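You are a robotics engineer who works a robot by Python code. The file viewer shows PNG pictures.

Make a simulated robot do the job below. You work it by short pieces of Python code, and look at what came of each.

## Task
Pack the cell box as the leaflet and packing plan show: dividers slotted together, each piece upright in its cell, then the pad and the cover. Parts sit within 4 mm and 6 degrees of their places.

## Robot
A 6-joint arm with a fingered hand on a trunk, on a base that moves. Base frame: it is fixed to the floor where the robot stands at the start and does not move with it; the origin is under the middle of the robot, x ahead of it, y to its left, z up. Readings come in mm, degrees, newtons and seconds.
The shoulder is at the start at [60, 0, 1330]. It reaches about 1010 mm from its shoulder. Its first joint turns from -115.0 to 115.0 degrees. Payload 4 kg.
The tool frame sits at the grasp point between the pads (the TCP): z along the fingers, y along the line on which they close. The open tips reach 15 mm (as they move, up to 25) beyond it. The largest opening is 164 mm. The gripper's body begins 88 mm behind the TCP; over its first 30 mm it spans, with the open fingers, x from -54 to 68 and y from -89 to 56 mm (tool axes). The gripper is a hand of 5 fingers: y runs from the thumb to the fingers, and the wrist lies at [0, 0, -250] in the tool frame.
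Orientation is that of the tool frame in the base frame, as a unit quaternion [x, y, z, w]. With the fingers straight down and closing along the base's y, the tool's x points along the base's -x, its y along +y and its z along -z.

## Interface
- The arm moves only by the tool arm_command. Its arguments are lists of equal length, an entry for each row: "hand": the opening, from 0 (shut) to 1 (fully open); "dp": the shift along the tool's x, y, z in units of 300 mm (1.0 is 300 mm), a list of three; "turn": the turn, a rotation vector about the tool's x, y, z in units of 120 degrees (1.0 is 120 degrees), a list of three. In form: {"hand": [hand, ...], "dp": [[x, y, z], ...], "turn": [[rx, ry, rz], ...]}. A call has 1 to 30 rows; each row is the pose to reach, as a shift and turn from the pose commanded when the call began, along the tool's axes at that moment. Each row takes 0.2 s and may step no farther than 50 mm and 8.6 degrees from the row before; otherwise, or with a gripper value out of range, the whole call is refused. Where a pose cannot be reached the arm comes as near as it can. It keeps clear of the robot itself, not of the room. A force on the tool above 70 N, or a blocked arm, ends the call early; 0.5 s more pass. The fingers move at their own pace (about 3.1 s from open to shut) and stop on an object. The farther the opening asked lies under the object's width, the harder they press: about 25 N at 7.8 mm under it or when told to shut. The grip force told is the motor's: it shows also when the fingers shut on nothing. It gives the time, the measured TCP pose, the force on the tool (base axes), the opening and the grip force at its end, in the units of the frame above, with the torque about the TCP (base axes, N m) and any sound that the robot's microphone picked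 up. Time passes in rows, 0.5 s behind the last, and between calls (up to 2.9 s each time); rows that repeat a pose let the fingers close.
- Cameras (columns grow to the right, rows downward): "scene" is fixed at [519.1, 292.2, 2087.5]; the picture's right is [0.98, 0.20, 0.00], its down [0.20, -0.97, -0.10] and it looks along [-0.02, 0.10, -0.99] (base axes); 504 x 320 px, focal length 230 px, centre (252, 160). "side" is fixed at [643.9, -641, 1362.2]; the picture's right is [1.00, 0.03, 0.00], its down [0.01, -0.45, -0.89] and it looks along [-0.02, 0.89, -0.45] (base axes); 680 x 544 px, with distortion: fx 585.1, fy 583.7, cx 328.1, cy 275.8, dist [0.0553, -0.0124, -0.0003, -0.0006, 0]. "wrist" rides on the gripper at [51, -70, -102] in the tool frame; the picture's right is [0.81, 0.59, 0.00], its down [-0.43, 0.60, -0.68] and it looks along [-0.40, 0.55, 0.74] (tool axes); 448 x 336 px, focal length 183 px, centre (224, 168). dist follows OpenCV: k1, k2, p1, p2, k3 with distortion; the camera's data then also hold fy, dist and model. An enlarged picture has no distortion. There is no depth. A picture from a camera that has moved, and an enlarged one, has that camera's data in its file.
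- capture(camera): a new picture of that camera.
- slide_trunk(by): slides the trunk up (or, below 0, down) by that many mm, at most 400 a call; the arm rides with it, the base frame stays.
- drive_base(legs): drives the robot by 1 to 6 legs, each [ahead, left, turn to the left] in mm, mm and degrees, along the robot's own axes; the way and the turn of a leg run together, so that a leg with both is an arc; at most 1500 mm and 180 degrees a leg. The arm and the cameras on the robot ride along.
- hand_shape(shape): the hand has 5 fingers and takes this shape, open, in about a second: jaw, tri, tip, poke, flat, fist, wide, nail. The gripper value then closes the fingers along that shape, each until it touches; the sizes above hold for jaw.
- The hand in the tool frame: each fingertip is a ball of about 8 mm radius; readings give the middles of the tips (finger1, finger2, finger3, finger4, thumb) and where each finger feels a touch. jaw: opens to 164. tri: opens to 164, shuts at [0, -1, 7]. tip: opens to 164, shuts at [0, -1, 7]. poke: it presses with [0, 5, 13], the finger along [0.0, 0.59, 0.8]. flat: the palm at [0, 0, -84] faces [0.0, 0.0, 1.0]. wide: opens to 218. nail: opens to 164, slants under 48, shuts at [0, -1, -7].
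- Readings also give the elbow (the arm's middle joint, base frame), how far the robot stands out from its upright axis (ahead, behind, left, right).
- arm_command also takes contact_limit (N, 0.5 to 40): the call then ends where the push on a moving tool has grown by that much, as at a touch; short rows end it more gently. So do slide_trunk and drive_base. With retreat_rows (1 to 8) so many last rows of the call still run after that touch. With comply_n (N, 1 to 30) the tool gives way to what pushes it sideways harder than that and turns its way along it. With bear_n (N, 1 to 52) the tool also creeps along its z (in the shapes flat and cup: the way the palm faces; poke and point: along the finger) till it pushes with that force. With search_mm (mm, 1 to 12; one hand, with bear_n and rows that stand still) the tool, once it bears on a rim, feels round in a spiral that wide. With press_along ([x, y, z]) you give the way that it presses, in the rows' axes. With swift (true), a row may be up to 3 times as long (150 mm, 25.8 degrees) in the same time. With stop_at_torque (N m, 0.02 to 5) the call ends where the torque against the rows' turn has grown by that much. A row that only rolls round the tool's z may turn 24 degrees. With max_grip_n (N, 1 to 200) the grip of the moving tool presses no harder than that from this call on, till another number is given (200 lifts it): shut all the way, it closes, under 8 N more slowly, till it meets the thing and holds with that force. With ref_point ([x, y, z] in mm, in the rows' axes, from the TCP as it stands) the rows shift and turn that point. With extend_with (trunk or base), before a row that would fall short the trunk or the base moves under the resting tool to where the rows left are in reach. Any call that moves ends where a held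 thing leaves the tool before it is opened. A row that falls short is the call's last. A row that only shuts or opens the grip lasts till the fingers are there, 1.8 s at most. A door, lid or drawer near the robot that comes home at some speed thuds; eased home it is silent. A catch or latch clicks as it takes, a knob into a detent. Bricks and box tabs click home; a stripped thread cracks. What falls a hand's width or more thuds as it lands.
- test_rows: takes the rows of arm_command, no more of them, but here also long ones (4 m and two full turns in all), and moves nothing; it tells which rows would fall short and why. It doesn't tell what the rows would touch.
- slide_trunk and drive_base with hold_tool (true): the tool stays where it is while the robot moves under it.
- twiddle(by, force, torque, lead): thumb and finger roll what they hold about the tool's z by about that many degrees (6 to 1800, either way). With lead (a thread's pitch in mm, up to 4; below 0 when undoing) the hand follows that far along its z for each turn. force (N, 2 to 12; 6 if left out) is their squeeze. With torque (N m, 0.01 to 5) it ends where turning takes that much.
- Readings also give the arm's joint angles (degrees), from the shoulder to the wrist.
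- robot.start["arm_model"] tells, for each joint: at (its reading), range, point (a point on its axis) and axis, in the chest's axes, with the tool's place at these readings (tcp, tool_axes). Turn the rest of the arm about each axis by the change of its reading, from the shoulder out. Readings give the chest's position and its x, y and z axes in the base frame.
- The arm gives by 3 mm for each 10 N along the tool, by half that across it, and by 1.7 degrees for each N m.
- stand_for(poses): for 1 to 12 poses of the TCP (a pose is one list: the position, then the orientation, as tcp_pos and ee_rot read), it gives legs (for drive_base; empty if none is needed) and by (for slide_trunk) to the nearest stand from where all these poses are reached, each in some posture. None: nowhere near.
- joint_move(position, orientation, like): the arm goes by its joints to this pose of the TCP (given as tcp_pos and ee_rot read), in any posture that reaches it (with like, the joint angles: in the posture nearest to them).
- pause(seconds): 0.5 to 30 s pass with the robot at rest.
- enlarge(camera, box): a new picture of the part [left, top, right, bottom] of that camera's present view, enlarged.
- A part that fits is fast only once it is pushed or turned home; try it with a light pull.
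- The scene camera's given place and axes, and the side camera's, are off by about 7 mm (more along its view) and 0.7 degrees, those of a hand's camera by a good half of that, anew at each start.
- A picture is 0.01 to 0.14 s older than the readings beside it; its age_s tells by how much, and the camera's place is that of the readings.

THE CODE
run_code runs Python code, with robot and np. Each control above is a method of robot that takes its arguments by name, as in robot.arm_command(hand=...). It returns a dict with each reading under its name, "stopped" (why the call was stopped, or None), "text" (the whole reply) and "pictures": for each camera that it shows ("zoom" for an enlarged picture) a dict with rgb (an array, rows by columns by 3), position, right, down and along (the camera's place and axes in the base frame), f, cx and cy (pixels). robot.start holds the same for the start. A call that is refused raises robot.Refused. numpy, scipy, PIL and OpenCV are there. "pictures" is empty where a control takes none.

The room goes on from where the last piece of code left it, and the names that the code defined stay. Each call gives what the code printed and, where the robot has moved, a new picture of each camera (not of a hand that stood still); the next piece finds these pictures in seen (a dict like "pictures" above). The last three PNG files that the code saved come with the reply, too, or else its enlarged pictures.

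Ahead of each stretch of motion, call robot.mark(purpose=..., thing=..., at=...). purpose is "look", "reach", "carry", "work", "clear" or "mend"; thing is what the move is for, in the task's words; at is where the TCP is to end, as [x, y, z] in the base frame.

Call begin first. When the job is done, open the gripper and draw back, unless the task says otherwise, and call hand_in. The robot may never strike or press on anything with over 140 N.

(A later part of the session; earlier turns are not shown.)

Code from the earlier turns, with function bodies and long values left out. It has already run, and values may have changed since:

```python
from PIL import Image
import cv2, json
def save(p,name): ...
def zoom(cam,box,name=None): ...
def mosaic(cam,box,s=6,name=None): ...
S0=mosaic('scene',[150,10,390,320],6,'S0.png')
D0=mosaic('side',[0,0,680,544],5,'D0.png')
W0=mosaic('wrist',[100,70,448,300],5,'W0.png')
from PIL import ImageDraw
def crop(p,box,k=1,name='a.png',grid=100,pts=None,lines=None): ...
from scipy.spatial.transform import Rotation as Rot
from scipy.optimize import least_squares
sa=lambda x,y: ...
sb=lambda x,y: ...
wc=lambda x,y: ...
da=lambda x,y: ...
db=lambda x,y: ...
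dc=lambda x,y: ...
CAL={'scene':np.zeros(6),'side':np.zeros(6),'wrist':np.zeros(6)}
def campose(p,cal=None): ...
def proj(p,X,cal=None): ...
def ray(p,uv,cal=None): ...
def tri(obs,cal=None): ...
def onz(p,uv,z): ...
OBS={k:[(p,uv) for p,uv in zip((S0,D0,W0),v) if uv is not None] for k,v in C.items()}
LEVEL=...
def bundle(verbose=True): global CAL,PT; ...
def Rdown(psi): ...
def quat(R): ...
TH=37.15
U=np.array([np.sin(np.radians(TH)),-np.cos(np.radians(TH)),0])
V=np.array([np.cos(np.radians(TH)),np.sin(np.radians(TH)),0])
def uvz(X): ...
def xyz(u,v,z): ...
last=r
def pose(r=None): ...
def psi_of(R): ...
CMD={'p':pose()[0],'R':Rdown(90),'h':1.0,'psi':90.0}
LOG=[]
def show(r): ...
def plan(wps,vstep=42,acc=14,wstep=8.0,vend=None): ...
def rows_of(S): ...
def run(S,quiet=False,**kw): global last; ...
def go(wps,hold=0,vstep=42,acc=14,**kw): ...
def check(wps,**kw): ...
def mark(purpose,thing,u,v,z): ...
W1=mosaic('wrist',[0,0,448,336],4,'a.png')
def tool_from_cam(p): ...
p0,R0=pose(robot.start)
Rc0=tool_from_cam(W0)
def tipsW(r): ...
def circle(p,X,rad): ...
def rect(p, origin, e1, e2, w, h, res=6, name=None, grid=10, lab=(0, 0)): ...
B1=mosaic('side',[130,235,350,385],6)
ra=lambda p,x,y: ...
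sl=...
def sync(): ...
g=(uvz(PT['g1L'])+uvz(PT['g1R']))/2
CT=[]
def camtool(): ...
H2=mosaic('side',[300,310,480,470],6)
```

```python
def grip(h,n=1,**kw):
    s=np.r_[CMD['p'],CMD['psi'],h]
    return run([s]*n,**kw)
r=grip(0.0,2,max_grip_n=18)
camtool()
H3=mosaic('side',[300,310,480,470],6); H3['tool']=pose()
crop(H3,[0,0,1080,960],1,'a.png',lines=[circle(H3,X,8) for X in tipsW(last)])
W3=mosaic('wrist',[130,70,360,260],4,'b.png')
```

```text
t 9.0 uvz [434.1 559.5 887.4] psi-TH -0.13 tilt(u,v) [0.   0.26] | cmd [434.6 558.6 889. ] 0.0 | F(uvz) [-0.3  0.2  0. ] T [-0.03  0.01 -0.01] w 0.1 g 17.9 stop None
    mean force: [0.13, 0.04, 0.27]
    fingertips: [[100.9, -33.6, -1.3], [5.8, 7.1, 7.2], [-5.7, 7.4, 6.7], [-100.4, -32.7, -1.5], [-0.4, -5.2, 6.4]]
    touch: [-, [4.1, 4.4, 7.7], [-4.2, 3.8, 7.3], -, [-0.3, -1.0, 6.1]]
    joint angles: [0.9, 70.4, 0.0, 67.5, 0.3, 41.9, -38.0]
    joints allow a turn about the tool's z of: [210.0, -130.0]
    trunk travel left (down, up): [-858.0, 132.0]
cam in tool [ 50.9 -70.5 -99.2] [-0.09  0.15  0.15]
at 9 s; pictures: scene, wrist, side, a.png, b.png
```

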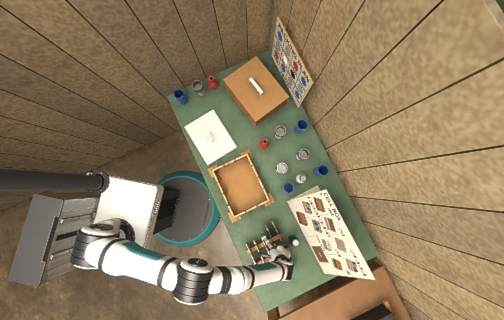

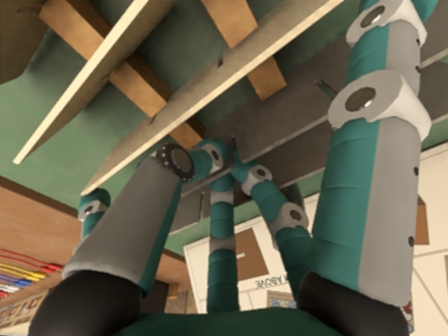

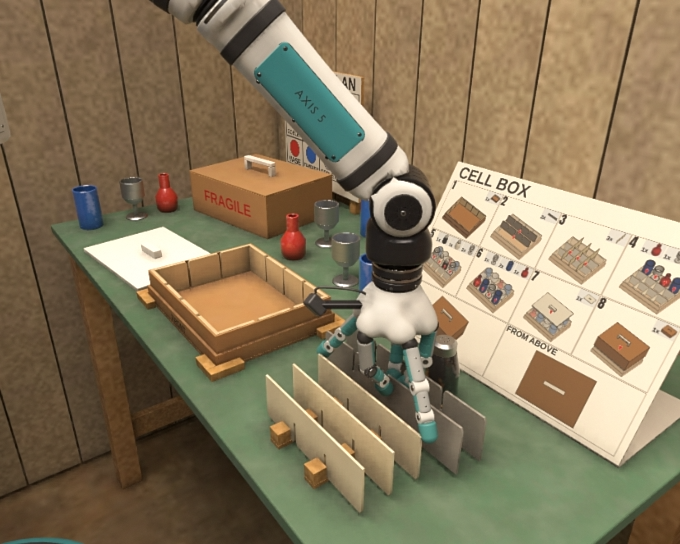

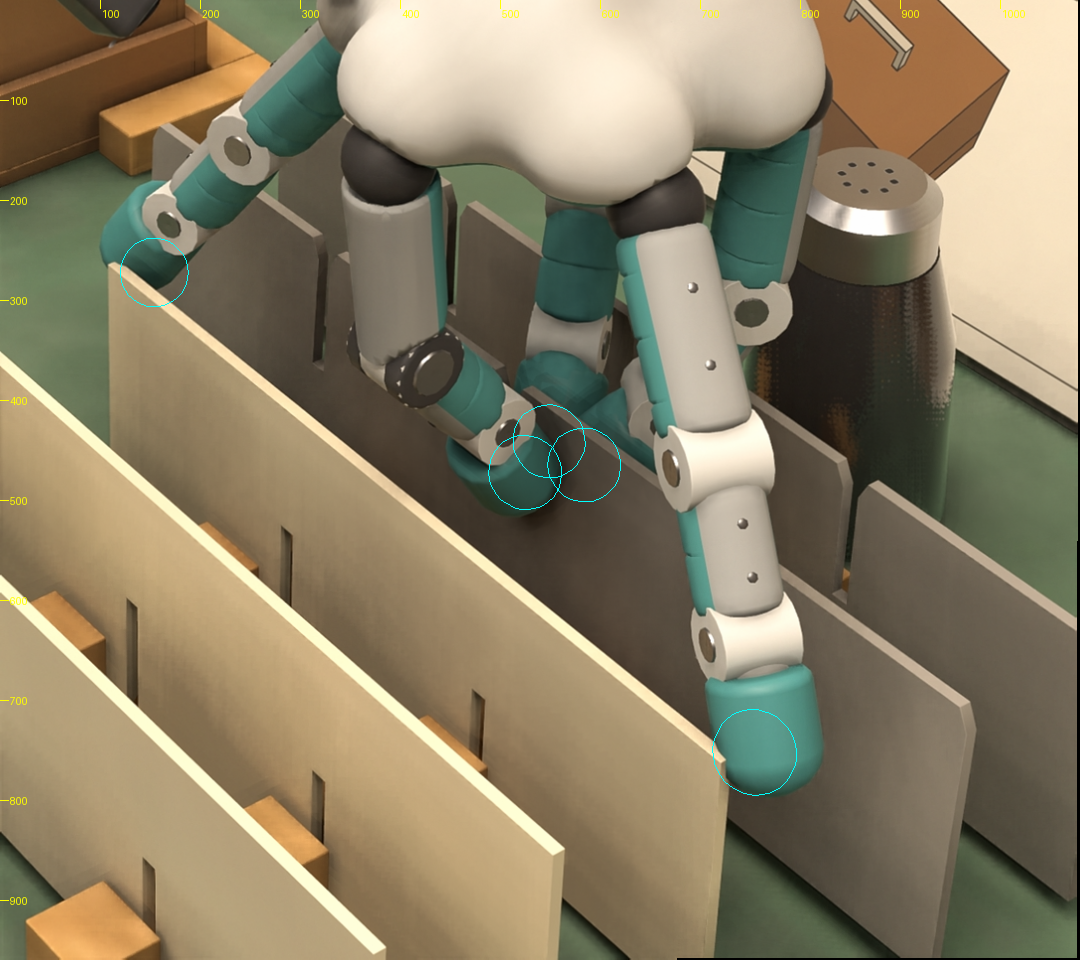

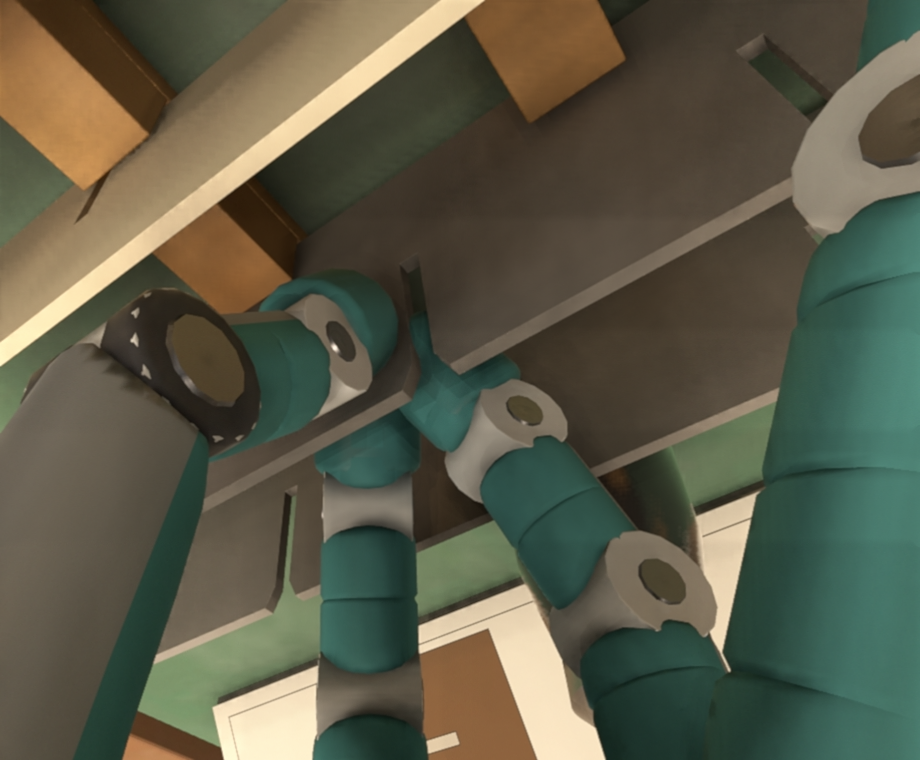

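```python
BU,BV=51.3,530.1
c=uvz(CMD['p'])
mark('carry','grey divider',BU+12,BV+33.1-2,952)
r=go([(c[0],c[1],975,0,0,(45,45)),(BU+12,BV+33.1-2,975,0,0,(60,20)),(BU+12,BV+33.1-2,953,0,0)],acc=10,hold=1)
camtool()
Ha=mosaic('side',[140,170,350,350],6); Ha['tool']=pose(); save(Ha,'a.png')
Sa=mosaic('scene',[200,145,284,225],6); crop(Sa,[0,0,504,480],2,'b.png')
```

```text
Traceback (most recent call last):
  File "code20", line 5, in <module>
    r=go([(c[0],c[1],975,0,0,(45,45)),(BU+12,BV+33.1-2,975,0,0,(60,20)),(BU+12,BV+33.1-2,953,0,0)],acc=10,hold=1)
  File "code11", line 60, in go
    S=plan(wps,vstep,acc)
  File "code11", line 24, in plan
    if i<len(P)-1 and B[i]>0:
                      ^^^^^^
TypeError: '>' not supported between instances of 'tuple' and 'int'
at 9 s; pictures: none, as the robot has not moved
```

```python
def plan(wps,vstep=42,acc=14,wstep=8.0):
    P=[np.r_[CMD['p'],CMD['psi'],CMD['h']]]; B=[0]
    for w in wps:
        P.append(np.r_[xyz(*w[:3]),TH+w[3],w[4]]); B.append(w[5] if len(w)>5 else 0)
    P=np.array(P); pts=[P[0]]
    def seg(a,b):
        for t in np.linspace(0,1,60)[1:]: pts.append(a+(b-a)*t)
    cur=P[0]
    for i in range(1,len(P)):
        if i<len(P)-1 and np.max(B[i])>0:
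            bi,bo=(B[i],B[i]) if np.isscalar(B[i]) else B[i]
            l0=np.linalg.norm(P[i,:3]-P[i-1,:3]); l1=np.linalg.norm(P[i+1,:3]-P[i,:3])
            lc=np.linalg.norm(P[i,:3]-cur[:3])
            a=P[i]+(P[i-1]-P[i])*min(bi,lc)/l0; b=P[i]+(P[i+1]-P[i])*min(bo/l1,0.5 if i<len(P)-2 else 1)
            seg(cur,a)
            for t in np.linspace(0,1,60)[1:]: pts.append((1-t)**2*a+2*t*(1-t)*P[i]+t*t*b)
            cur=b
        else: seg(cur,P[i]); cur=P[i]
    pts=np.array(pts); d=np.diff(pts,axis=0)
    ds=np.maximum.reduce([np.linalg.norm(d[:,:3],axis=1),np.abs(d[:,3])*vstep/wstep,np.abs(d[:,4])*vstep/0.064])+1e-9
    s=np.r_[0,np.cumsum(ds)]; L=s[-1]
    ss=np.linspace(0,L,2000); sm=(ss[1:]+ss[:-1])/2
    v=np.minimum(vstep,np.minimum(np.sqrt(2*acc*sm),np.sqrt(2*acc*0.7*(L-sm))))
    tt=np.r_[0,np.cumsum(np.diff(ss)/v)]; n=max(1,int(np.ceil(tt[-1])))
    sk=np.interp(np.arange(1,n+1)*tt[-1]/n,tt,ss)
    return np.array([np.interp(sk,s,pts[:,j]) for j in range(5)]).T
w=[(c[0],c[1],975,0,0,(35,45)),(BU+12,BV+33.1-2,975,0,0,(60,20)),(BU+12,BV+33.1-2,953,0,0)]
print(uvz(plan(w,acc=10)[:,:3]).round(0).tolist())
r=go(w,acc=10,hold=1)
camtool()
Ha=mosaic('side',[140,170,350,350],6); Ha['tool']=pose(); save(Ha,'a.png')
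Sa=mosaic('scene',[200,145,284,225],6); crop(Sa,[0,0,504,480],2,'b.png')
```

```text
[[435.0, 559.0, 894.0], [435.0, 559.0, 910.0], [435.0, 559.0, 934.0], [424.0, 559.0, 966.0], [385.0, 559.0, 975.0], [343.0, 559.0, 975.0], [302.0, 560.0, 975.0], [261.0, 560.0, 975.0], [219.0, 560.0, 975.0], [178.0, 560.0, 975.0], [140.0, 561.0, 975.0], [109.0, 561.0, 975.0], [85.0, 561.0, 972.0], [69.0, 561.0, 966.0], [63.0, 561.0, 957.0], [63.0, 561.0, 953.0]]
t 12.7 uvz [ 62.8 564.7 949.4] psi-TH -0.48 tilt(u,v) [-0.1  -0.05] | cmd [ 63.3 561.2 953. ] 0.0 | F(uvz) [ 0.7  0.2 -0.9] T [ 0.01 -0.01  0.01] w 0.1 g 17.9 stop None
    fingertips: [[89.4, -28.9, 4.6], [5.8, 7.1, 7.2], [-6.1, 8.9, 7.7], [-89.3, -27.6, 5.5], [0.8, -4.6, 5.5]]
    touch: [-, [4.0, 4.4, 7.4], [-3.8, 4.1, 7.3], -, [0.2, -0.8, 6.7]]
    joint angles: [-34.0, 47.9, 0.0, 103.6, 0.3, 28.6, -3.1]
    joints allow a turn about the tool's z of: [170.0, -170.0]
    trunk travel left (down, up): [-858.0, 132.0]
cam in tool [  51.8  -71.3 -101.6] [-0.02  0.09  0.02]
at 13 s; pictures: scene, wrist, side, a.png, b.png
```

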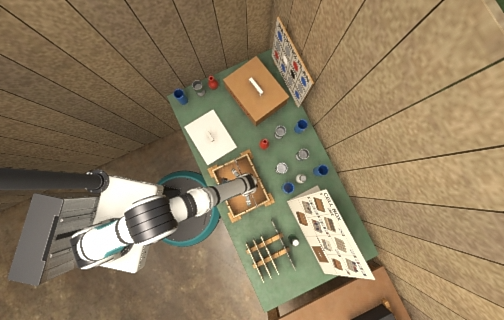

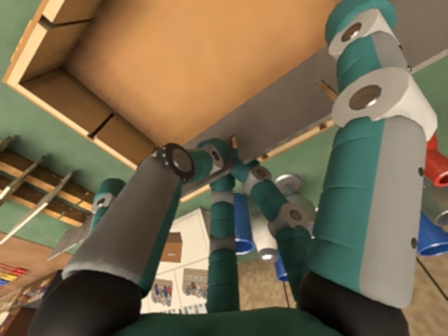

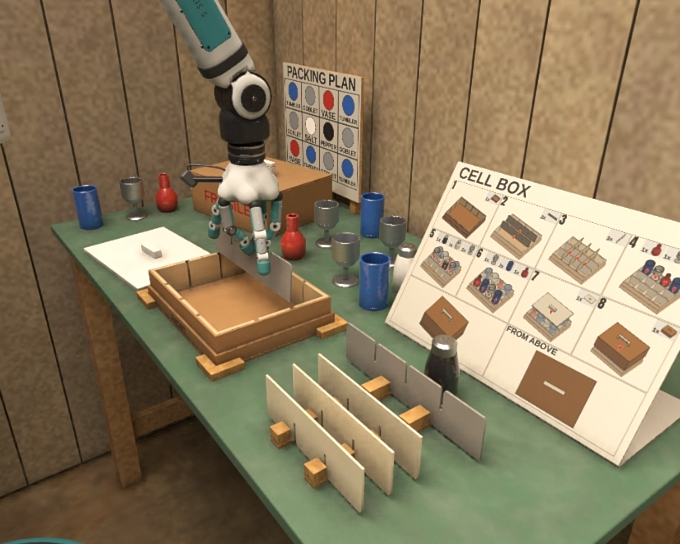

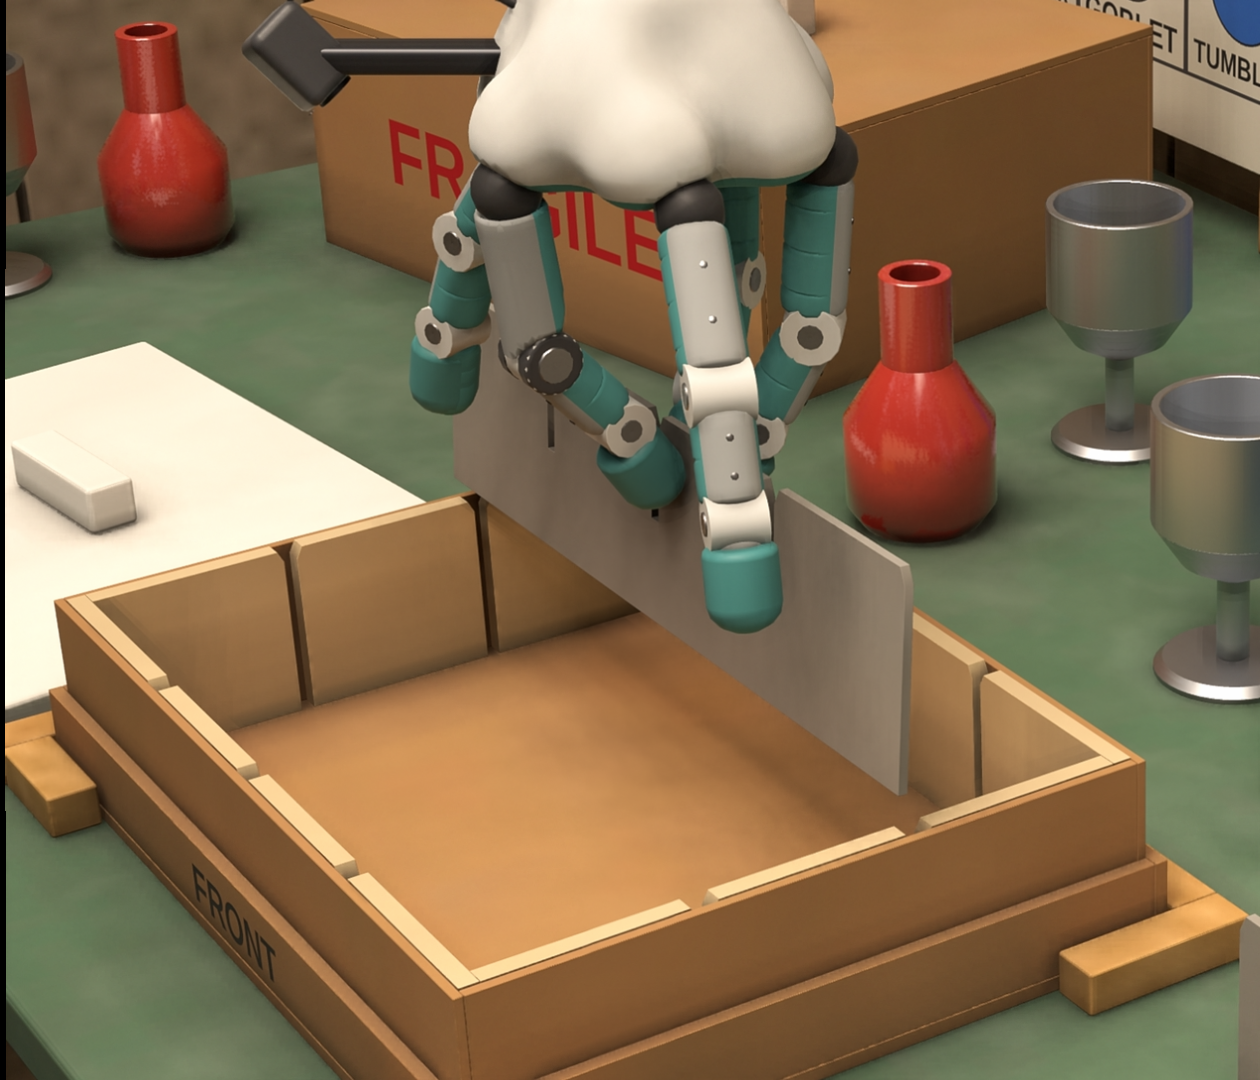

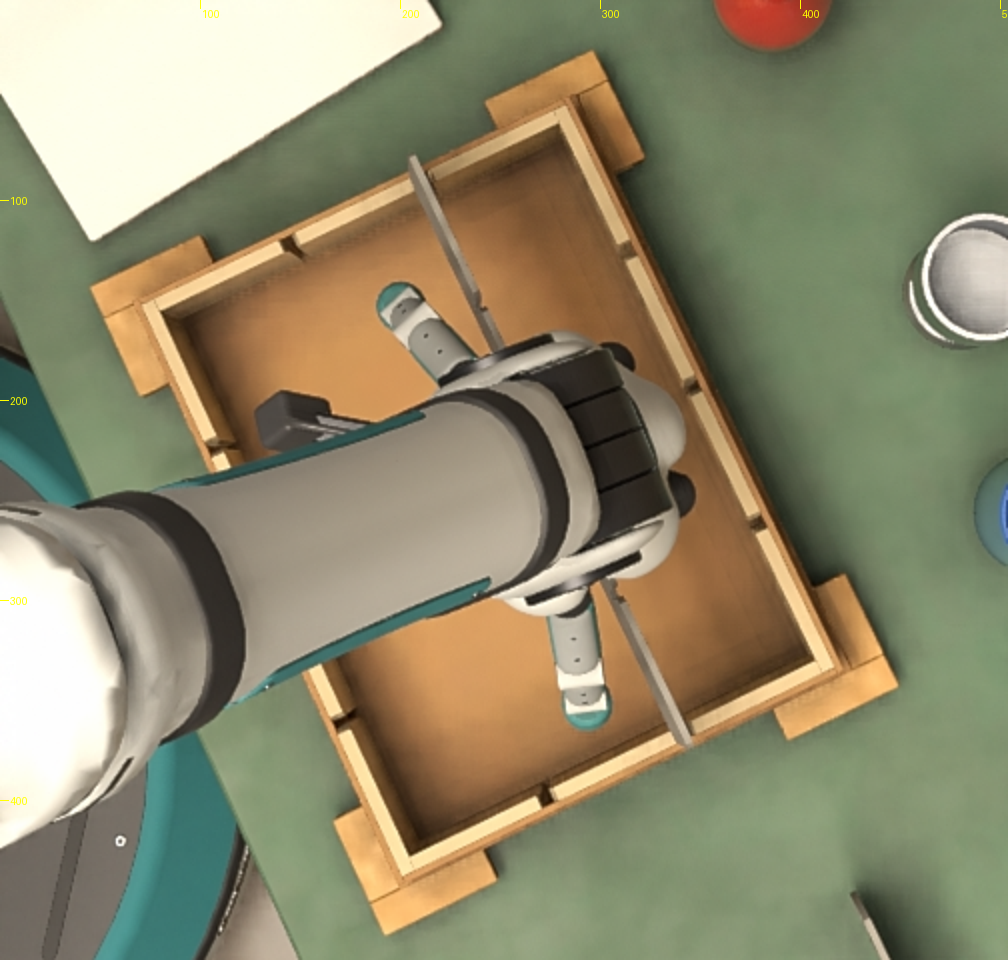

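```python
from scipy.ndimage import map_coordinates, gaussian_filter
HD=66.0
def outline(kind):
    if kind=='grey':
        L=135.9; o=[(-L,0),(L,0),(L,HD-5),(L-2.4,HD)]
        for s in (66.2,0,-66.2): o+=[(s+4.3,HD),(s+2.1,HD-5),(s+2.1,32.5),(s-2.1,32.5),(s-2.1,HD-5),(s-4.3,HD)]
        o+=[(-L+2.4,HD),(-L,HD-5)]
    else:
        L=102.65; o=[(-L,5),(-L+2.4,0)]
        for s in (-33.1,33.1): o+=[(s-4.3,0),(s-2.1,5),(s-2.1,33.5),(s+2.1,33.5),(s+2.1,5),(s+4.3,0)]
        o+=[(L-2.4,0),(L,5),(L,HD),(-L,HD)]
    return np.array(o)
Muv=np.array([U,V,[0,0,1.]]).T
def Rpl(x): return Rot.from_euler('ZYX',x[3:6],degrees=True).as_matrix()
def plw(x,abc): return (np.asarray(abc,float)@Rpl(x).T+x[:3])@Muv.T
def pl_edges(kind,x,p,sil_only=False):
    o=outline(kind); n=len(o); cam=campose(p)[0]; cl=(Muv.T@cam-x[:3])@Rpl(x)
    E=[]; fv={1:cl[1]>1.5,-1:cl[1]<-1.5}; sv=[]
    for i in range(n):
        a,b=o[i],o[(i+1)%n]; d=b-a; nn=np.array([d[1],-d[0]]); sv.append((cl[[0,2]]-a)@nn>0)
    for i in range(n):
        a,b=o[i],o[(i+1)%n]
        for s in (1,-1):
            if (fv[s]!=sv[i]) or (fv[s] and sv[i] and not sil_only): E.append(((a[0],1.5*s,a[1]),(b[0],1.5*s,b[1])))
        if sv[i]!=sv[i-1]: E.append(((a[0],-1.5,a[1]),(a[0],1.5,a[1])))
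    return np.array(E)
def fit_pts(x0,pts,prior=(30,30,30,5,5,5)):
    x0=np.array(x0,float)
    f=lambda x: np.r_[np.concatenate([proj(p,plw(x,abc))-uv for p,abc,uv in pts]),(x-x0)/prior]
    s=least_squares(f,x0); print('res',np.linalg.norm(s.fun[:-6].reshape(-1,2),axis=1).round(1)); return s.x
def find_edges(p,A,B,w,step=4,thr=2.0):
    if 'g' not in p: p['g']=gaussian_filter(p['rgb'].astype(np.float32),(0.8,0.8,0))
    L=np.linalg.norm(B-A); n=int(L/step)
    if L<2.5: return []
    n=max(n,1); ts=(np.arange(n)+.5)/n; d=(B-A)/L; nn=np.array([-d[1],d[0]]); off=np.arange(-w-.5,w+.75,.25)
    Q=A+ts[:,None,None]*(B-A)+off[None,:,None]*nn
    I=np.stack([sum(map_coordinates(p['g'][...,c],[Q[...,1]-.5+k*d[1],Q[...,0]-.5+k*d[0]],order=1,mode='nearest') for k in (-1,0,1))/3 for c in range(3)],-1)
    G=np.linalg.norm(I[:,4:]-I[:,:-4],axis=-1); o2=off[2:-2]; out=[]
    for i in range(n):
        j=int(np.argmax(G[i]))
        if 0<j<len(o2)-1 and G[i,j]>thr:
            lo=max(0,j-4); hi=min(len(o2),j+5); ww=np.clip(G[i,lo:hi]-0.7*G[i,j],0,None)
            out.append((ts[i],A+ts[i]*(B-A)+nn*(ww@o2[lo:hi]/ww.sum()),nn))
    return out
def fit_edges(kind,x0,views,ws=(3,2,1.5),prior=(3,3,3,1,1,2),extra=None):
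    x=np.array(x0,float); x0=x.copy()
    for w in ws:
        data=[]
        for p in views:
            P=[];Q=[];N=[]
            for a,b in pl_edges(kind,x,p,sil_only=p['cam']=='scene'):
                A,B=proj(p,plw(x,a)),proj(p,plw(x,b))
                for t,q,nn in find_edges(p,A,B,w): P.append(a+t*(b-a)); Q.append(q); N.append(nn)
            data.append((p,np.array(P),np.array(Q),np.array(N)))
        def f(x):
            return np.r_[np.concatenate([((proj(p,plw(x,P))-Q)*N).sum(1) for p,P,Q,N in data if len(P)]),(x-x0)/prior]
        s=least_squares(f,x,loss='cauchy',f_scale=0.5); x=s.x
    print('n',[len(d[1]) for d in data],'med',np.median(np.abs(s.fun)).round(2),'sd',np.sqrt(np.diag(np.linalg.inv(s.jac.T@s.jac))).round(2)); return x
def pl_report(kind,x):
    L=135.9 if kind=='grey' else 102.65
    print('pose',x.round(2),'| bottom ends',uvz(plw(x,(-L,0,0))).round(1),uvz(plw(x,(L,0,0))).round(1),'top mid',uvz(plw(x,(0,0,HD))).round(1))
def pl_draw(kind,x,p,name,k=2,m=25):
    E=pl_edges(kind,x,p); Ls=[proj(p,plw(x,e)) for e in E]; a=np.concatenate(Ls)
    crop(p,[*(a.min(0)-m),*(a.max(0)+m)],k,name,lines=Ls,grid=50)
L=135.9
x=fit_pts([51,563,890,0,0,0],[(Ha,(L,-1.5,0),(899,795)),(Ha,(L,1.5,0),(907,792)),(Ha,(-L,-1.5,0),(455,485)),(Ha,(L-2.4,-1.5,HD),(901,566)),(Ha,(70.5,-1.5,HD),(781,492)),
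 (Sa,(-L+2.4,0,HD),(206,78.5)),(Sa,(L-2.4,0,HD),(344.5,372))])
pl_report('grey',x)
x=fit_edges('grey',x,[Ha,Sa]); pl_report('grey',x)
pl_draw('grey',x,Ha,'a.png',2); pl_draw('grey',x,Sa,'b.png',3)
```

```text
res [0.9 1.9 0.1 1.1 1.9 0.8 0.9]
pose [ 51.96 558.74 893.64   0.15  -1.56  -5.17] | bottom ends [-83.9 558.4 889.9] [187.8 559.1 897.3] top mid [ 50.2 564.7 959.3]
n [488, 128] med 0.14 sd [0.17 0.08 0.09 0.02 0.03 0.05]
pose [ 51.11 559.11 894.57   0.17  -0.96  -4.57] | bottom ends [-84.8 558.7 892.3] [187.  559.5 896.8] top mid [ 50.  564.4 960.3]
at 13 s; pictures: a.png, b.png
```

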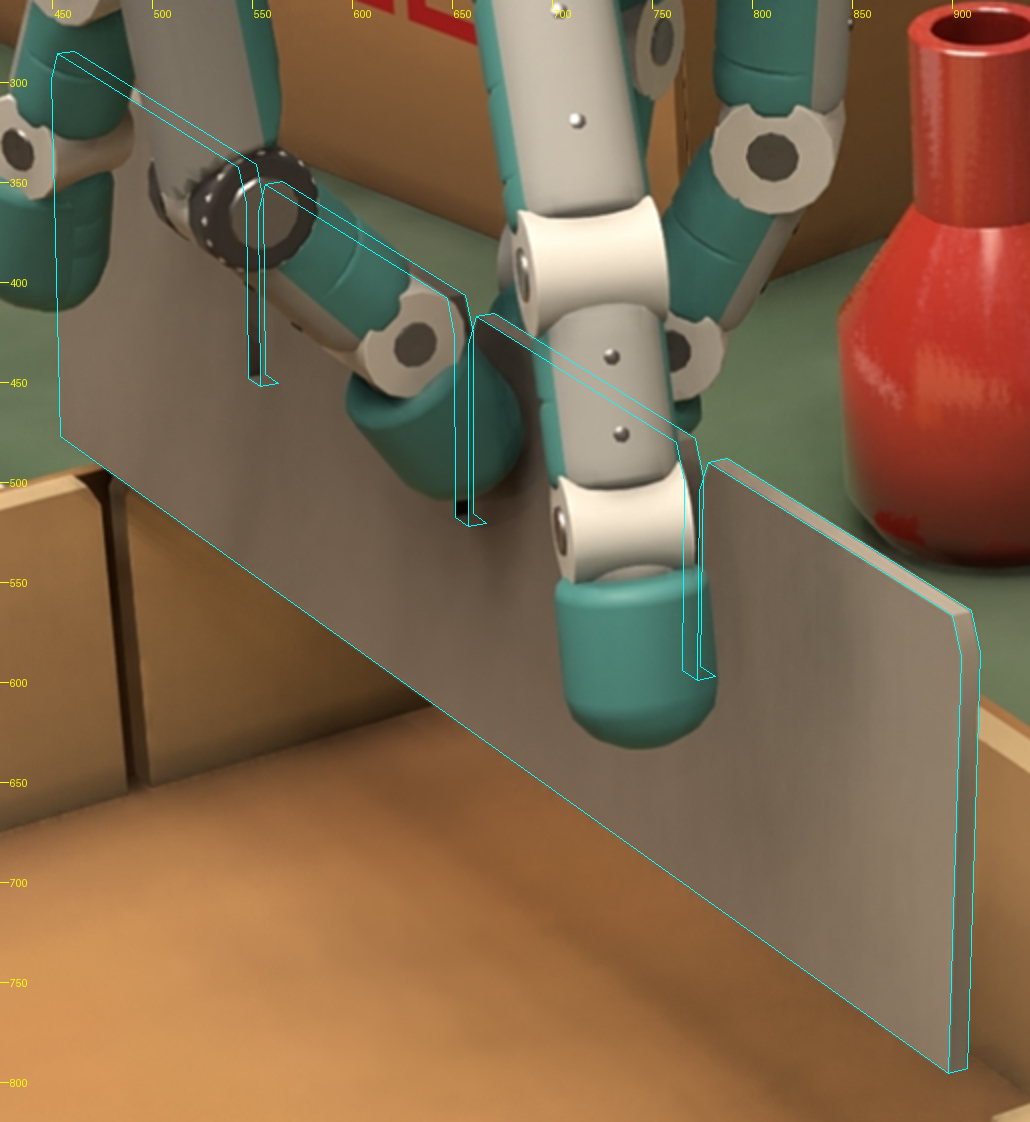

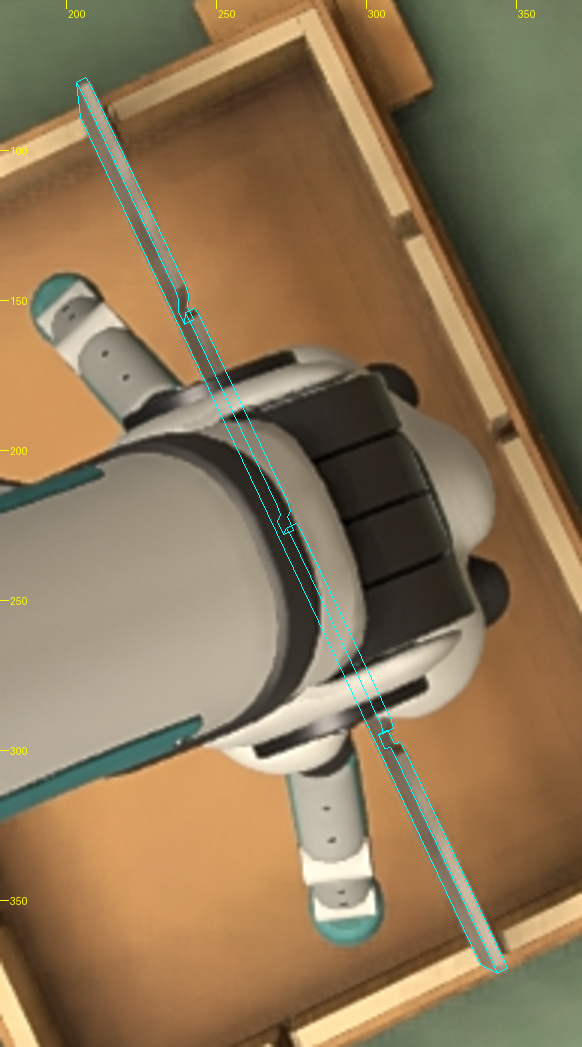

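```python
def Rof(s): return Rot.from_rotvec(np.radians(s[5]*U+s[6]*V)).as_matrix()@Rdown(s[3])
def state_of(p,R,h,psi_near):
    z=R[:,2]; ax=np.cross([0,0,-1.],z); n=np.linalg.norm(ax); rv=ax/n*np.degrees(np.arcsin(n)) if n>1e-9 else np.zeros(3)
    R0_=Rot.from_rotvec(np.radians(rv)).as_matrix().T@R; ps=psi_near+(psi_of(R0_)-psi_near+180)%360-180
    return np.r_[p,ps,h,rv@U,rv@V]
CS=np.r_[CMD['p'],CMD['psi'],CMD['h'],0,0]
def wp(w): return np.r_[xyz(*w[:3]),TH+w[3],w[4],(w[6] if len(w)>6 else (0,0))]
def unwp(s,blend=0): return (*uvz(s[:3]),s[3]-TH,s[4],blend,(s[5],s[6]))
def plan(wps,vstep=42,acc=14,wstep=8.0):
    P=np.array([CS]+[wp(w) for w in wps]); B=[0]+[w[5] if len(w)>5 else 0 for w in wps]; pts=[P[0]]
    def seg(a,b):
        for t in np.linspace(0,1,60)[1:]: pts.append(a+(b-a)*t)
    cur=P[0]
    for i in range(1,len(P)):
        if i<len(P)-1 and np.max(B[i])>0:
            bi,bo=(B[i],B[i]) if np.isscalar(B[i]) else B[i]
            l0=np.linalg.norm(P[i,:3]-P[i-1,:3]); l1=np.linalg.norm(P[i+1,:3]-P[i,:3]); lc=np.linalg.norm(P[i,:3]-cur[:3])
            a=P[i]+(P[i-1]-P[i])*min(bi,lc)/l0; b=P[i]+(P[i+1]-P[i])*min(bo/l1,0.6 if i<len(P)-2 else 1)
            seg(cur,a)
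            for t in np.linspace(0,1,60)[1:]: pts.append((1-t)**2*a+2*t*(1-t)*P[i]+t*t*b)
            cur=b
        else: seg(cur,P[i]); cur=P[i]
    pts=np.array(pts); d=np.diff(pts,axis=0)
    ds=np.maximum.reduce([np.linalg.norm(d[:,:3],axis=1),np.linalg.norm(d[:,[3,5,6]],axis=1)*vstep/wstep,np.abs(d[:,4])*vstep/0.064])+1e-9
    s=np.r_[0,np.cumsum(ds)]; L=s[-1]
    ss=np.linspace(0,L,2000); sm=(ss[1:]+ss[:-1])/2
    v=np.minimum(vstep,np.minimum(np.sqrt(2*acc*sm),np.sqrt(2*acc*0.7*(L-sm))))
    tt=np.r_[0,np.cumsum(np.diff(ss)/v)]; n=max(1,int(np.ceil(tt[-1])))
    sk=np.interp(np.arange(1,n+1)*tt[-1]/n,tt,ss)
    return np.array([np.interp(sk,s,pts[:,j]) for j in range(7)]).T
def rows_of(S):
    R0_,p0_=Rof(CS),CS[:3]
    return dict(hand=[float(np.clip(s[4],0,1)) for s in S],dp=[[float(v) for v in R0_.T@(s[:3]-p0_)/300] for s in S],
      turn=[[float(v) for v in np.degrees(Rot.from_matrix(R0_.T@Rof(s)).as_rotvec())/120] for s in S])
def meas(r=None):
    p,R=pose(r); return state_of(p,R,CS[4],CS[3])
def fmt(s): return '(%.1f %.1f %.1f | yaw %.2f tilt %.2f %.2f)'%(*uvz(s[:3]),s[3]-TH,s[5],s[6])
def show(r):
    print('t',r['time'],'meas',fmt(meas(r)),'cmd',fmt(CS),'F',uvz(np.array(r['force'])).round(1),'T',uvz(np.array(r['ft_torque'])).round(2),'w',r['width'],'g',r['grasp_force'],'stop',r['stopped'])
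    known=('time','tcp_pos','ee_rot','force:','ft_torque','width','grasp_force','shape','elbow','stands out','chest','robot x','joints allow','trunk travel')
    for l in r['text'].split('\n'):
        if not l.startswith(known): print('   ',l)
def run(S,quiet=False,**kw):
    global last,CS
    S=np.array(S)
    for i in range(0,len(S),30):
        part=S[i:i+30]
        r=robot.arm_command(**rows_of(part),**kw); last=r; LOG.append({k:v for k,v in r.items() if k!='pictures'})
        CS=part[-1].copy()
        if r['stopped'] or 'bear_n' in kw or 'comply_n' in kw: CS=meas(r)
        if r['stopped']: break
    if not quiet: show(r)
    return r
def grip(h,n=1,**kw):
    s=CS.copy(); s[4]=h; return run([s]*n,**kw)
def sync():
    global CS
    CS=meas()
def carry_to(x,xd):
    """commanded state that takes the held part from pose x to xd"""
    Rw=Muv@Rpl(np.array(xd,float))@Rpl(x).T@Muv.T; m=meas()
    pn=Muv@np.array(xd[:3])+Rw@(m[:3]-Muv@x[:3])
    return state_of(CS[:3]+pn-m[:3],Rw@Rof(CS),CS[4],CS[3])
def look_box(kind,x0,ws=(4,3,2,1.5),draw=True):
    global Ha,Sa
    Ha=mosaic('side',[140,180,350,350],6); Sa=mosaic('scene',[200,145,284,225],6)
    x=fit_edges(kind,x0,[Ha,Sa],ws); pl_report(kind,x)
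    if draw: pl_draw(kind,x,Ha,'a.png',1.5); pl_draw(kind,x,Sa,'b.png',2.5)
    return x
xd=[BU,563.3,888.5,0.04,0,0]
s=carry_to(x,xd); print(fmt(s))
mark('carry','grey divider',*uvz(s[:3]))
r=go([unwp(s)],vstep=20,acc=6,hold=1)
x=look_box('grey',xd)
```

```text
(64.4 561.0 947.0 | yaw -0.09 tilt 4.57 0.96)
t 14.1 meas (63.5 564.2 943.0 | yaw -0.28 tilt 4.62 1.00) cmd (64.4 561.0 947.0 | yaw -0.09 tilt 4.57 0.96) F [-0.3 -0.1 -0.7] T [ 0.02 -0.    0.02] w 0.1 g 17.9 stop None
    fingertips: [[89.4, -28.9, 4.6], [6.4, 8.1, 6.9], [-5.3, 7.9, 6.8], [-89.3, -27.6, 5.5], [0.8, -4.6, 5.5]]
    touch: [-, [4.1, 4.7, 6.9], [-3.7, 4.7, 6.9], -, [0.7, -0.5, 6.2]]
    joint angles: [-33.4, 47.0, 0.0, 107.4, 3.6, 21.0, -6.7]
n [526, 97] med 0.18 sd [0.22 0.11 0.11 0.02 0.03 0.05]
pose [ 50.03 563.55 889.13   0.36   0.39  -0.22] | bottom ends [-85.9 562.7 890. ] [185.9 564.4 888.2] top mid [ 50.5 563.8 955.1]
at 14 s; pictures: scene, wrist, side, a.png, b.png
```

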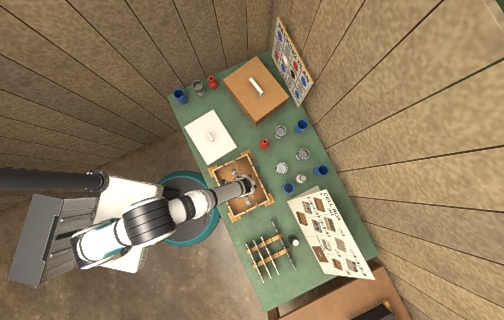

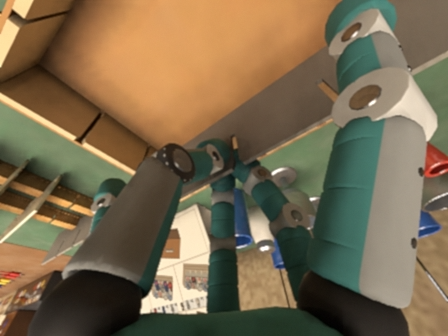

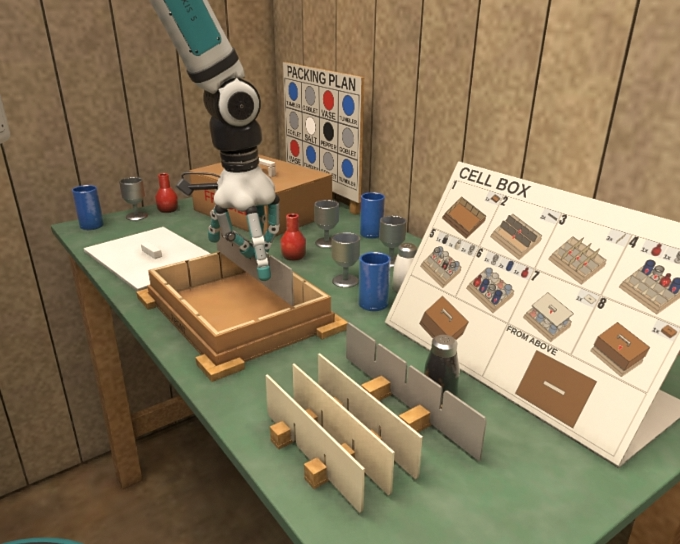

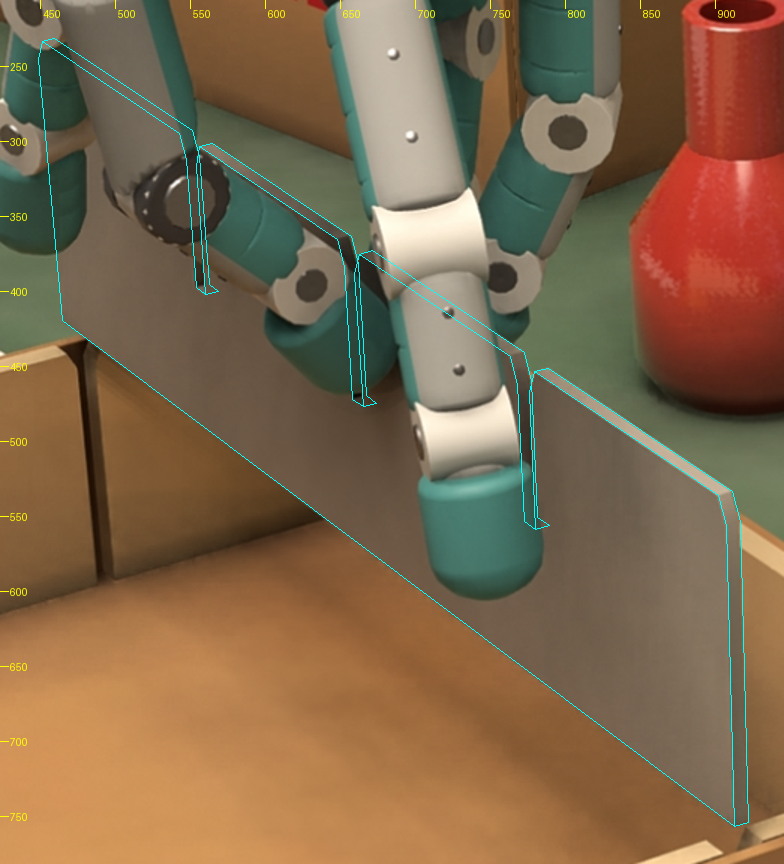

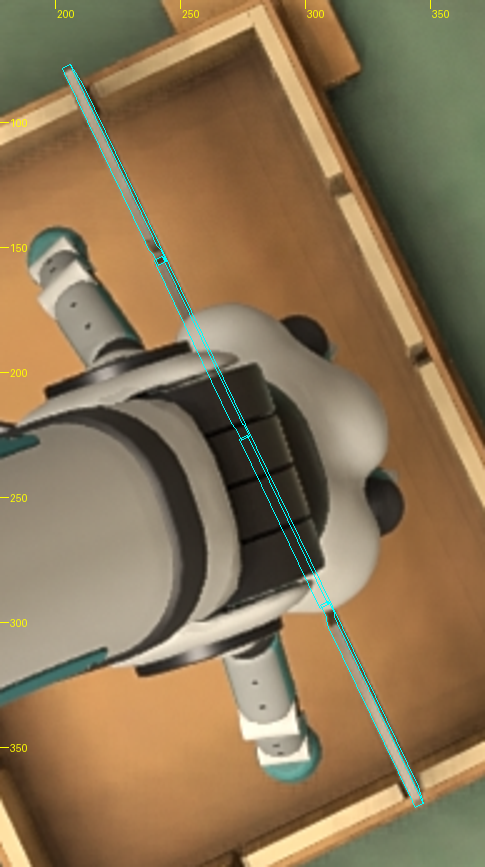

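```python
def stack(ims,name):
    W=max(i.width for i in ims); Ht=sum(i.height+4 for i in ims); o=Image.new('RGB',(W,Ht)); y=0
    for i in ims: o.paste(i,(0,y)); y+=i.height+4
    o.save(name)
def ends_view(kind,x,p,name=None):
    L=135.9 if kind=='grey' else 102.65; res=6; w=2*L+20
    a=(np.arange(int(w*res))+.5)/res-w/2; b=(np.arange(14*res)+.5)/res-7
    A,Bb=np.meshgrid(a,b); X=plw(x,np.stack([A,Bb,np.full_like(A,HD)],-1)); q=(proj(p,X)-.5).astype(np.float32)
    im=Image.fromarray(cv2.remap(p['rgb'],q[...,0],q[...,1],cv2.INTER_CUBIC)); d=ImageDraw.Draw(im)
    for pt in outline(kind):
        if pt[1]==HD: s=(pt[0]+w/2)*res; d.line([(s,0),(s,4*res)],fill=(0,255,255)); d.line([(s,10*res),(s,14*res)],fill=(0,255,255))
    return im
stack([ends_view('grey',x,Sa),ends_view('grey',x,Ha),rect(Sa,(-100,575,885),(1,0,0),(0,-1,0),300,24,6,True),rect(S0,(-100,575,885),(1,0,0),(0,-1,0),300,24,6,True)],'a.png')
```

```text
at 14 s; pictures: a.png
```

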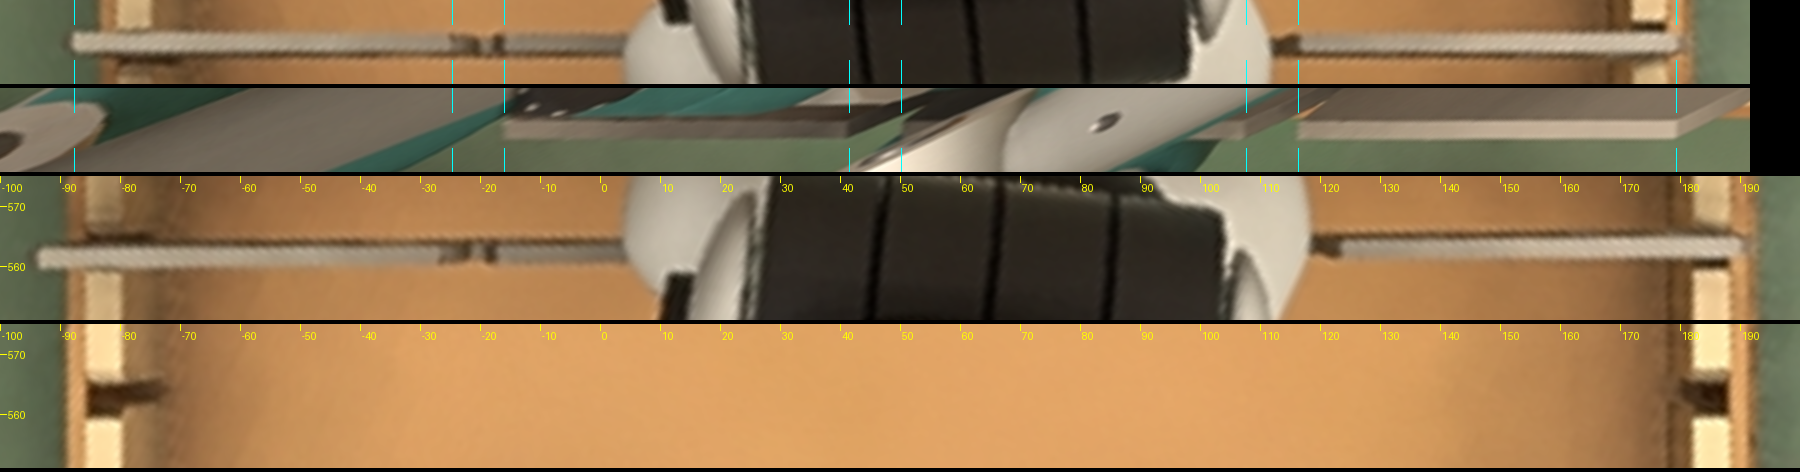

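```python
s1=carry_to(x,[BU+0.1,563.3,888.3,0.04,0,0]); s2=s1.copy(); s2[2]-=61.5
mark('carry','grey divider',*uvz(s2[:3]))
S=[s1]+[s1+(s2-s1)*t for t in np.linspace(0,1,14)[1:]]
r=run(S,contact_limit=4)
x=look_box('grey',[BU,563.3,888.3+meas()[2]-942.3,0,0,0])
```

```text
t 17.3 meas (66.0 564.4 883.8 | yaw -0.59 tilt 4.77 0.43) cmd (65.4 560.5 884.8 | yaw -0.39 tilt 4.80 0.55) F [ 1.3 -0.4  2.5] T [ 0.05 -0.02  0.01] w 0.2 g 17.6 stop None
    fingertips: [[89.4, -28.9, 4.6], [6.4, 8.1, 6.9], [-5.3, 7.9, 6.8], [-89.3, -27.6, 5.5], [0.2, -4.2, 4.9]]
    touch: [-, [3.7, 5.2, 7.2], [-2.8, 5.0, 7.2], -, [0.3, -0.4, 6.1]]
    joint angles: [-33.4, 55.7, 0.0, 103.4, 2.9, 16.2, -5.8]
n [376, 104] med 0.14 sd [0.25 0.11 0.12 0.04 0.05 0.06]
pose [ 51.97 562.65 827.68   0.05  -0.03  -1.37] | bottom ends [-83.9 562.5 827.6] [187.9 562.8 827.7] top mid [ 51.9 564.2 893.7]
at 17 s; pictures: scene, wrist, side, a.png, b.png
```

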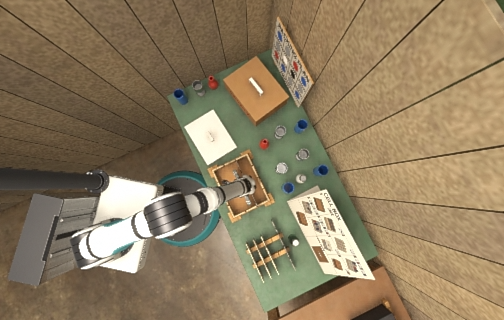

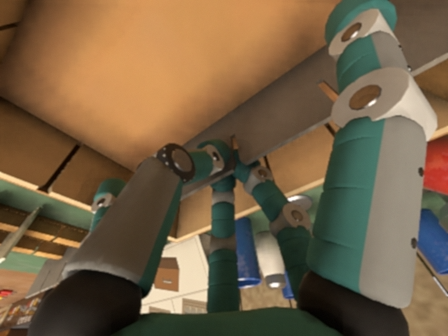

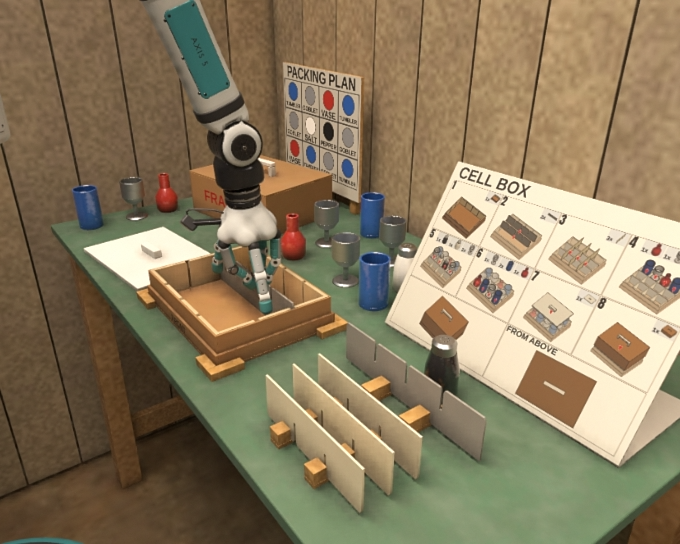

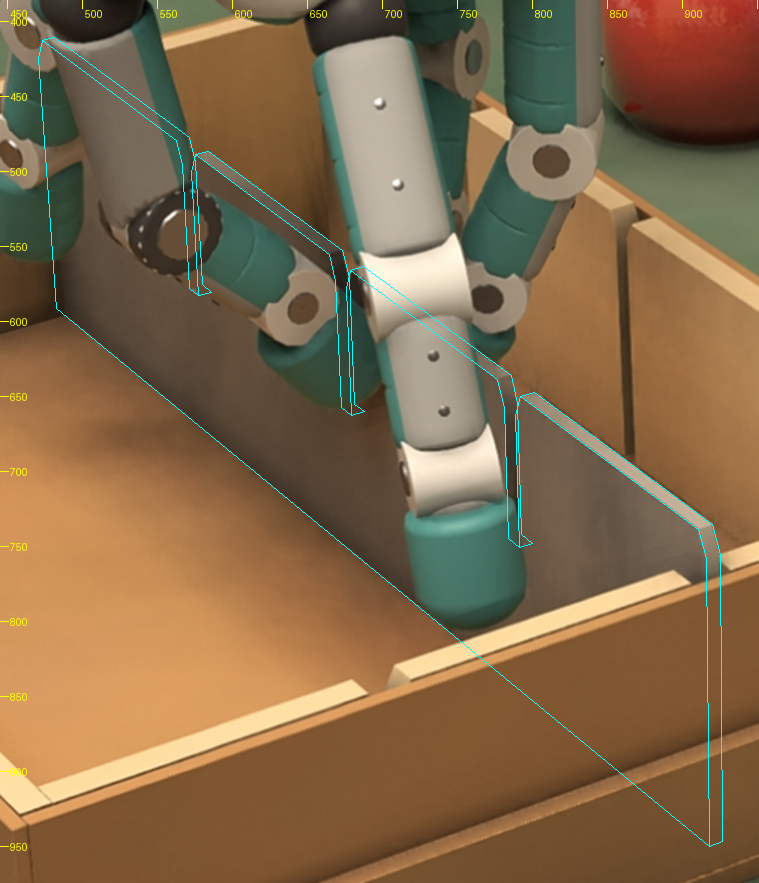

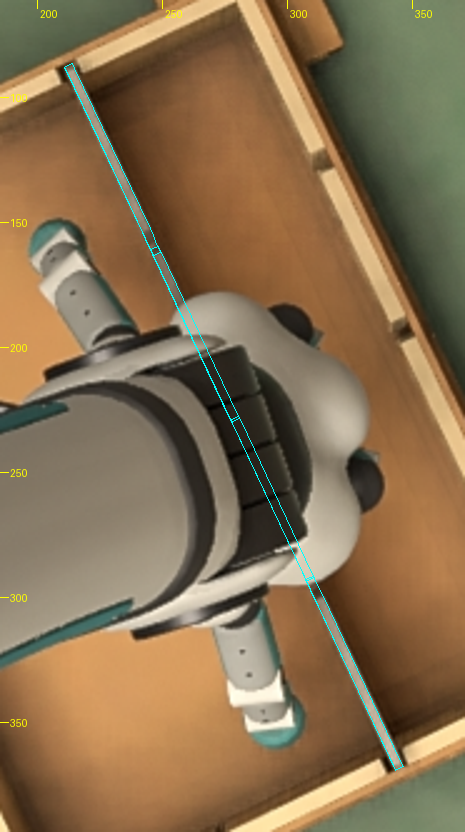

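```python
def release_rows(h,n=2,up=0.4):
    S=[]
    for i in range(n):
        s=CS.copy(); s[4]=h; s[2]+=up*(i+1); S.append(s)
    return S
def release_and(wps,h,n=2,hold=0,**kw):
    global CS
    S0_=release_rows(h,n); keep=CS.copy(); CS=S0_[-1].copy(); S=plan(wps,**kw); CS=keep
    return run(np.vstack([S0_,S]+[S[-1:]]*hold))
g2=(uvz(PT['g2L'])+uvz(PT['g2R']))/2; print(g2)
c=unwp(CS)
mark('clear','grey divider',c[0],c[1],925)
r=release_and([(c[0],c[1],920,c[3],0.14,0,c[6])],0.14,acc=14) if False else None
mark('reach','second grey divider',g2[0]+12,g2[1]-1.5,925)
r=release_and([(c[0],c[1],950,c[3],0.14,(35,50),(2,0.3)),(g2[0]+12,g2[1]-2,950,0,0.14,(60,22)),(g2[0]+12,g2[1]-2,925,0,0.14)],0.14,acc=12)
camtool()
Hb=mosaic('side',[330,280,490,440],6); crop(Hb,[0,0,960,960],1,'a.png',lines=[circle(Hb,X,8) for X in tipsW(last)])
```

```text
[422.49938409 600.01877556 894.85217321]
t 22.0 meas (435.1 599.8 921.1 | yaw -0.49 tilt -0.05 0.10) cmd (434.5 598.0 925.0 | yaw 0.00 tilt 0.00 0.00) F [-0.7 -0.3  0.4] T [0.01 0.   0.  ] w 23.5 g 0.1 stop None
    fingertips: [[111.8, -36.5, -10.5], [11.0, 16.0, 6.5], [-10.8, 16.0, 6.7], [-112.6, -37.4, -11.1], [0.3, -19.9, 5.8]]
    joint angles: [-1.2, 71.2, 0.0, 59.5, 0.1, 49.4, -35.6]
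cam in tool [  51.6  -71.  -102.3] [-0.02  0.07  0.01]
at 22 s; pictures: scene, wrist, side, a.png
```

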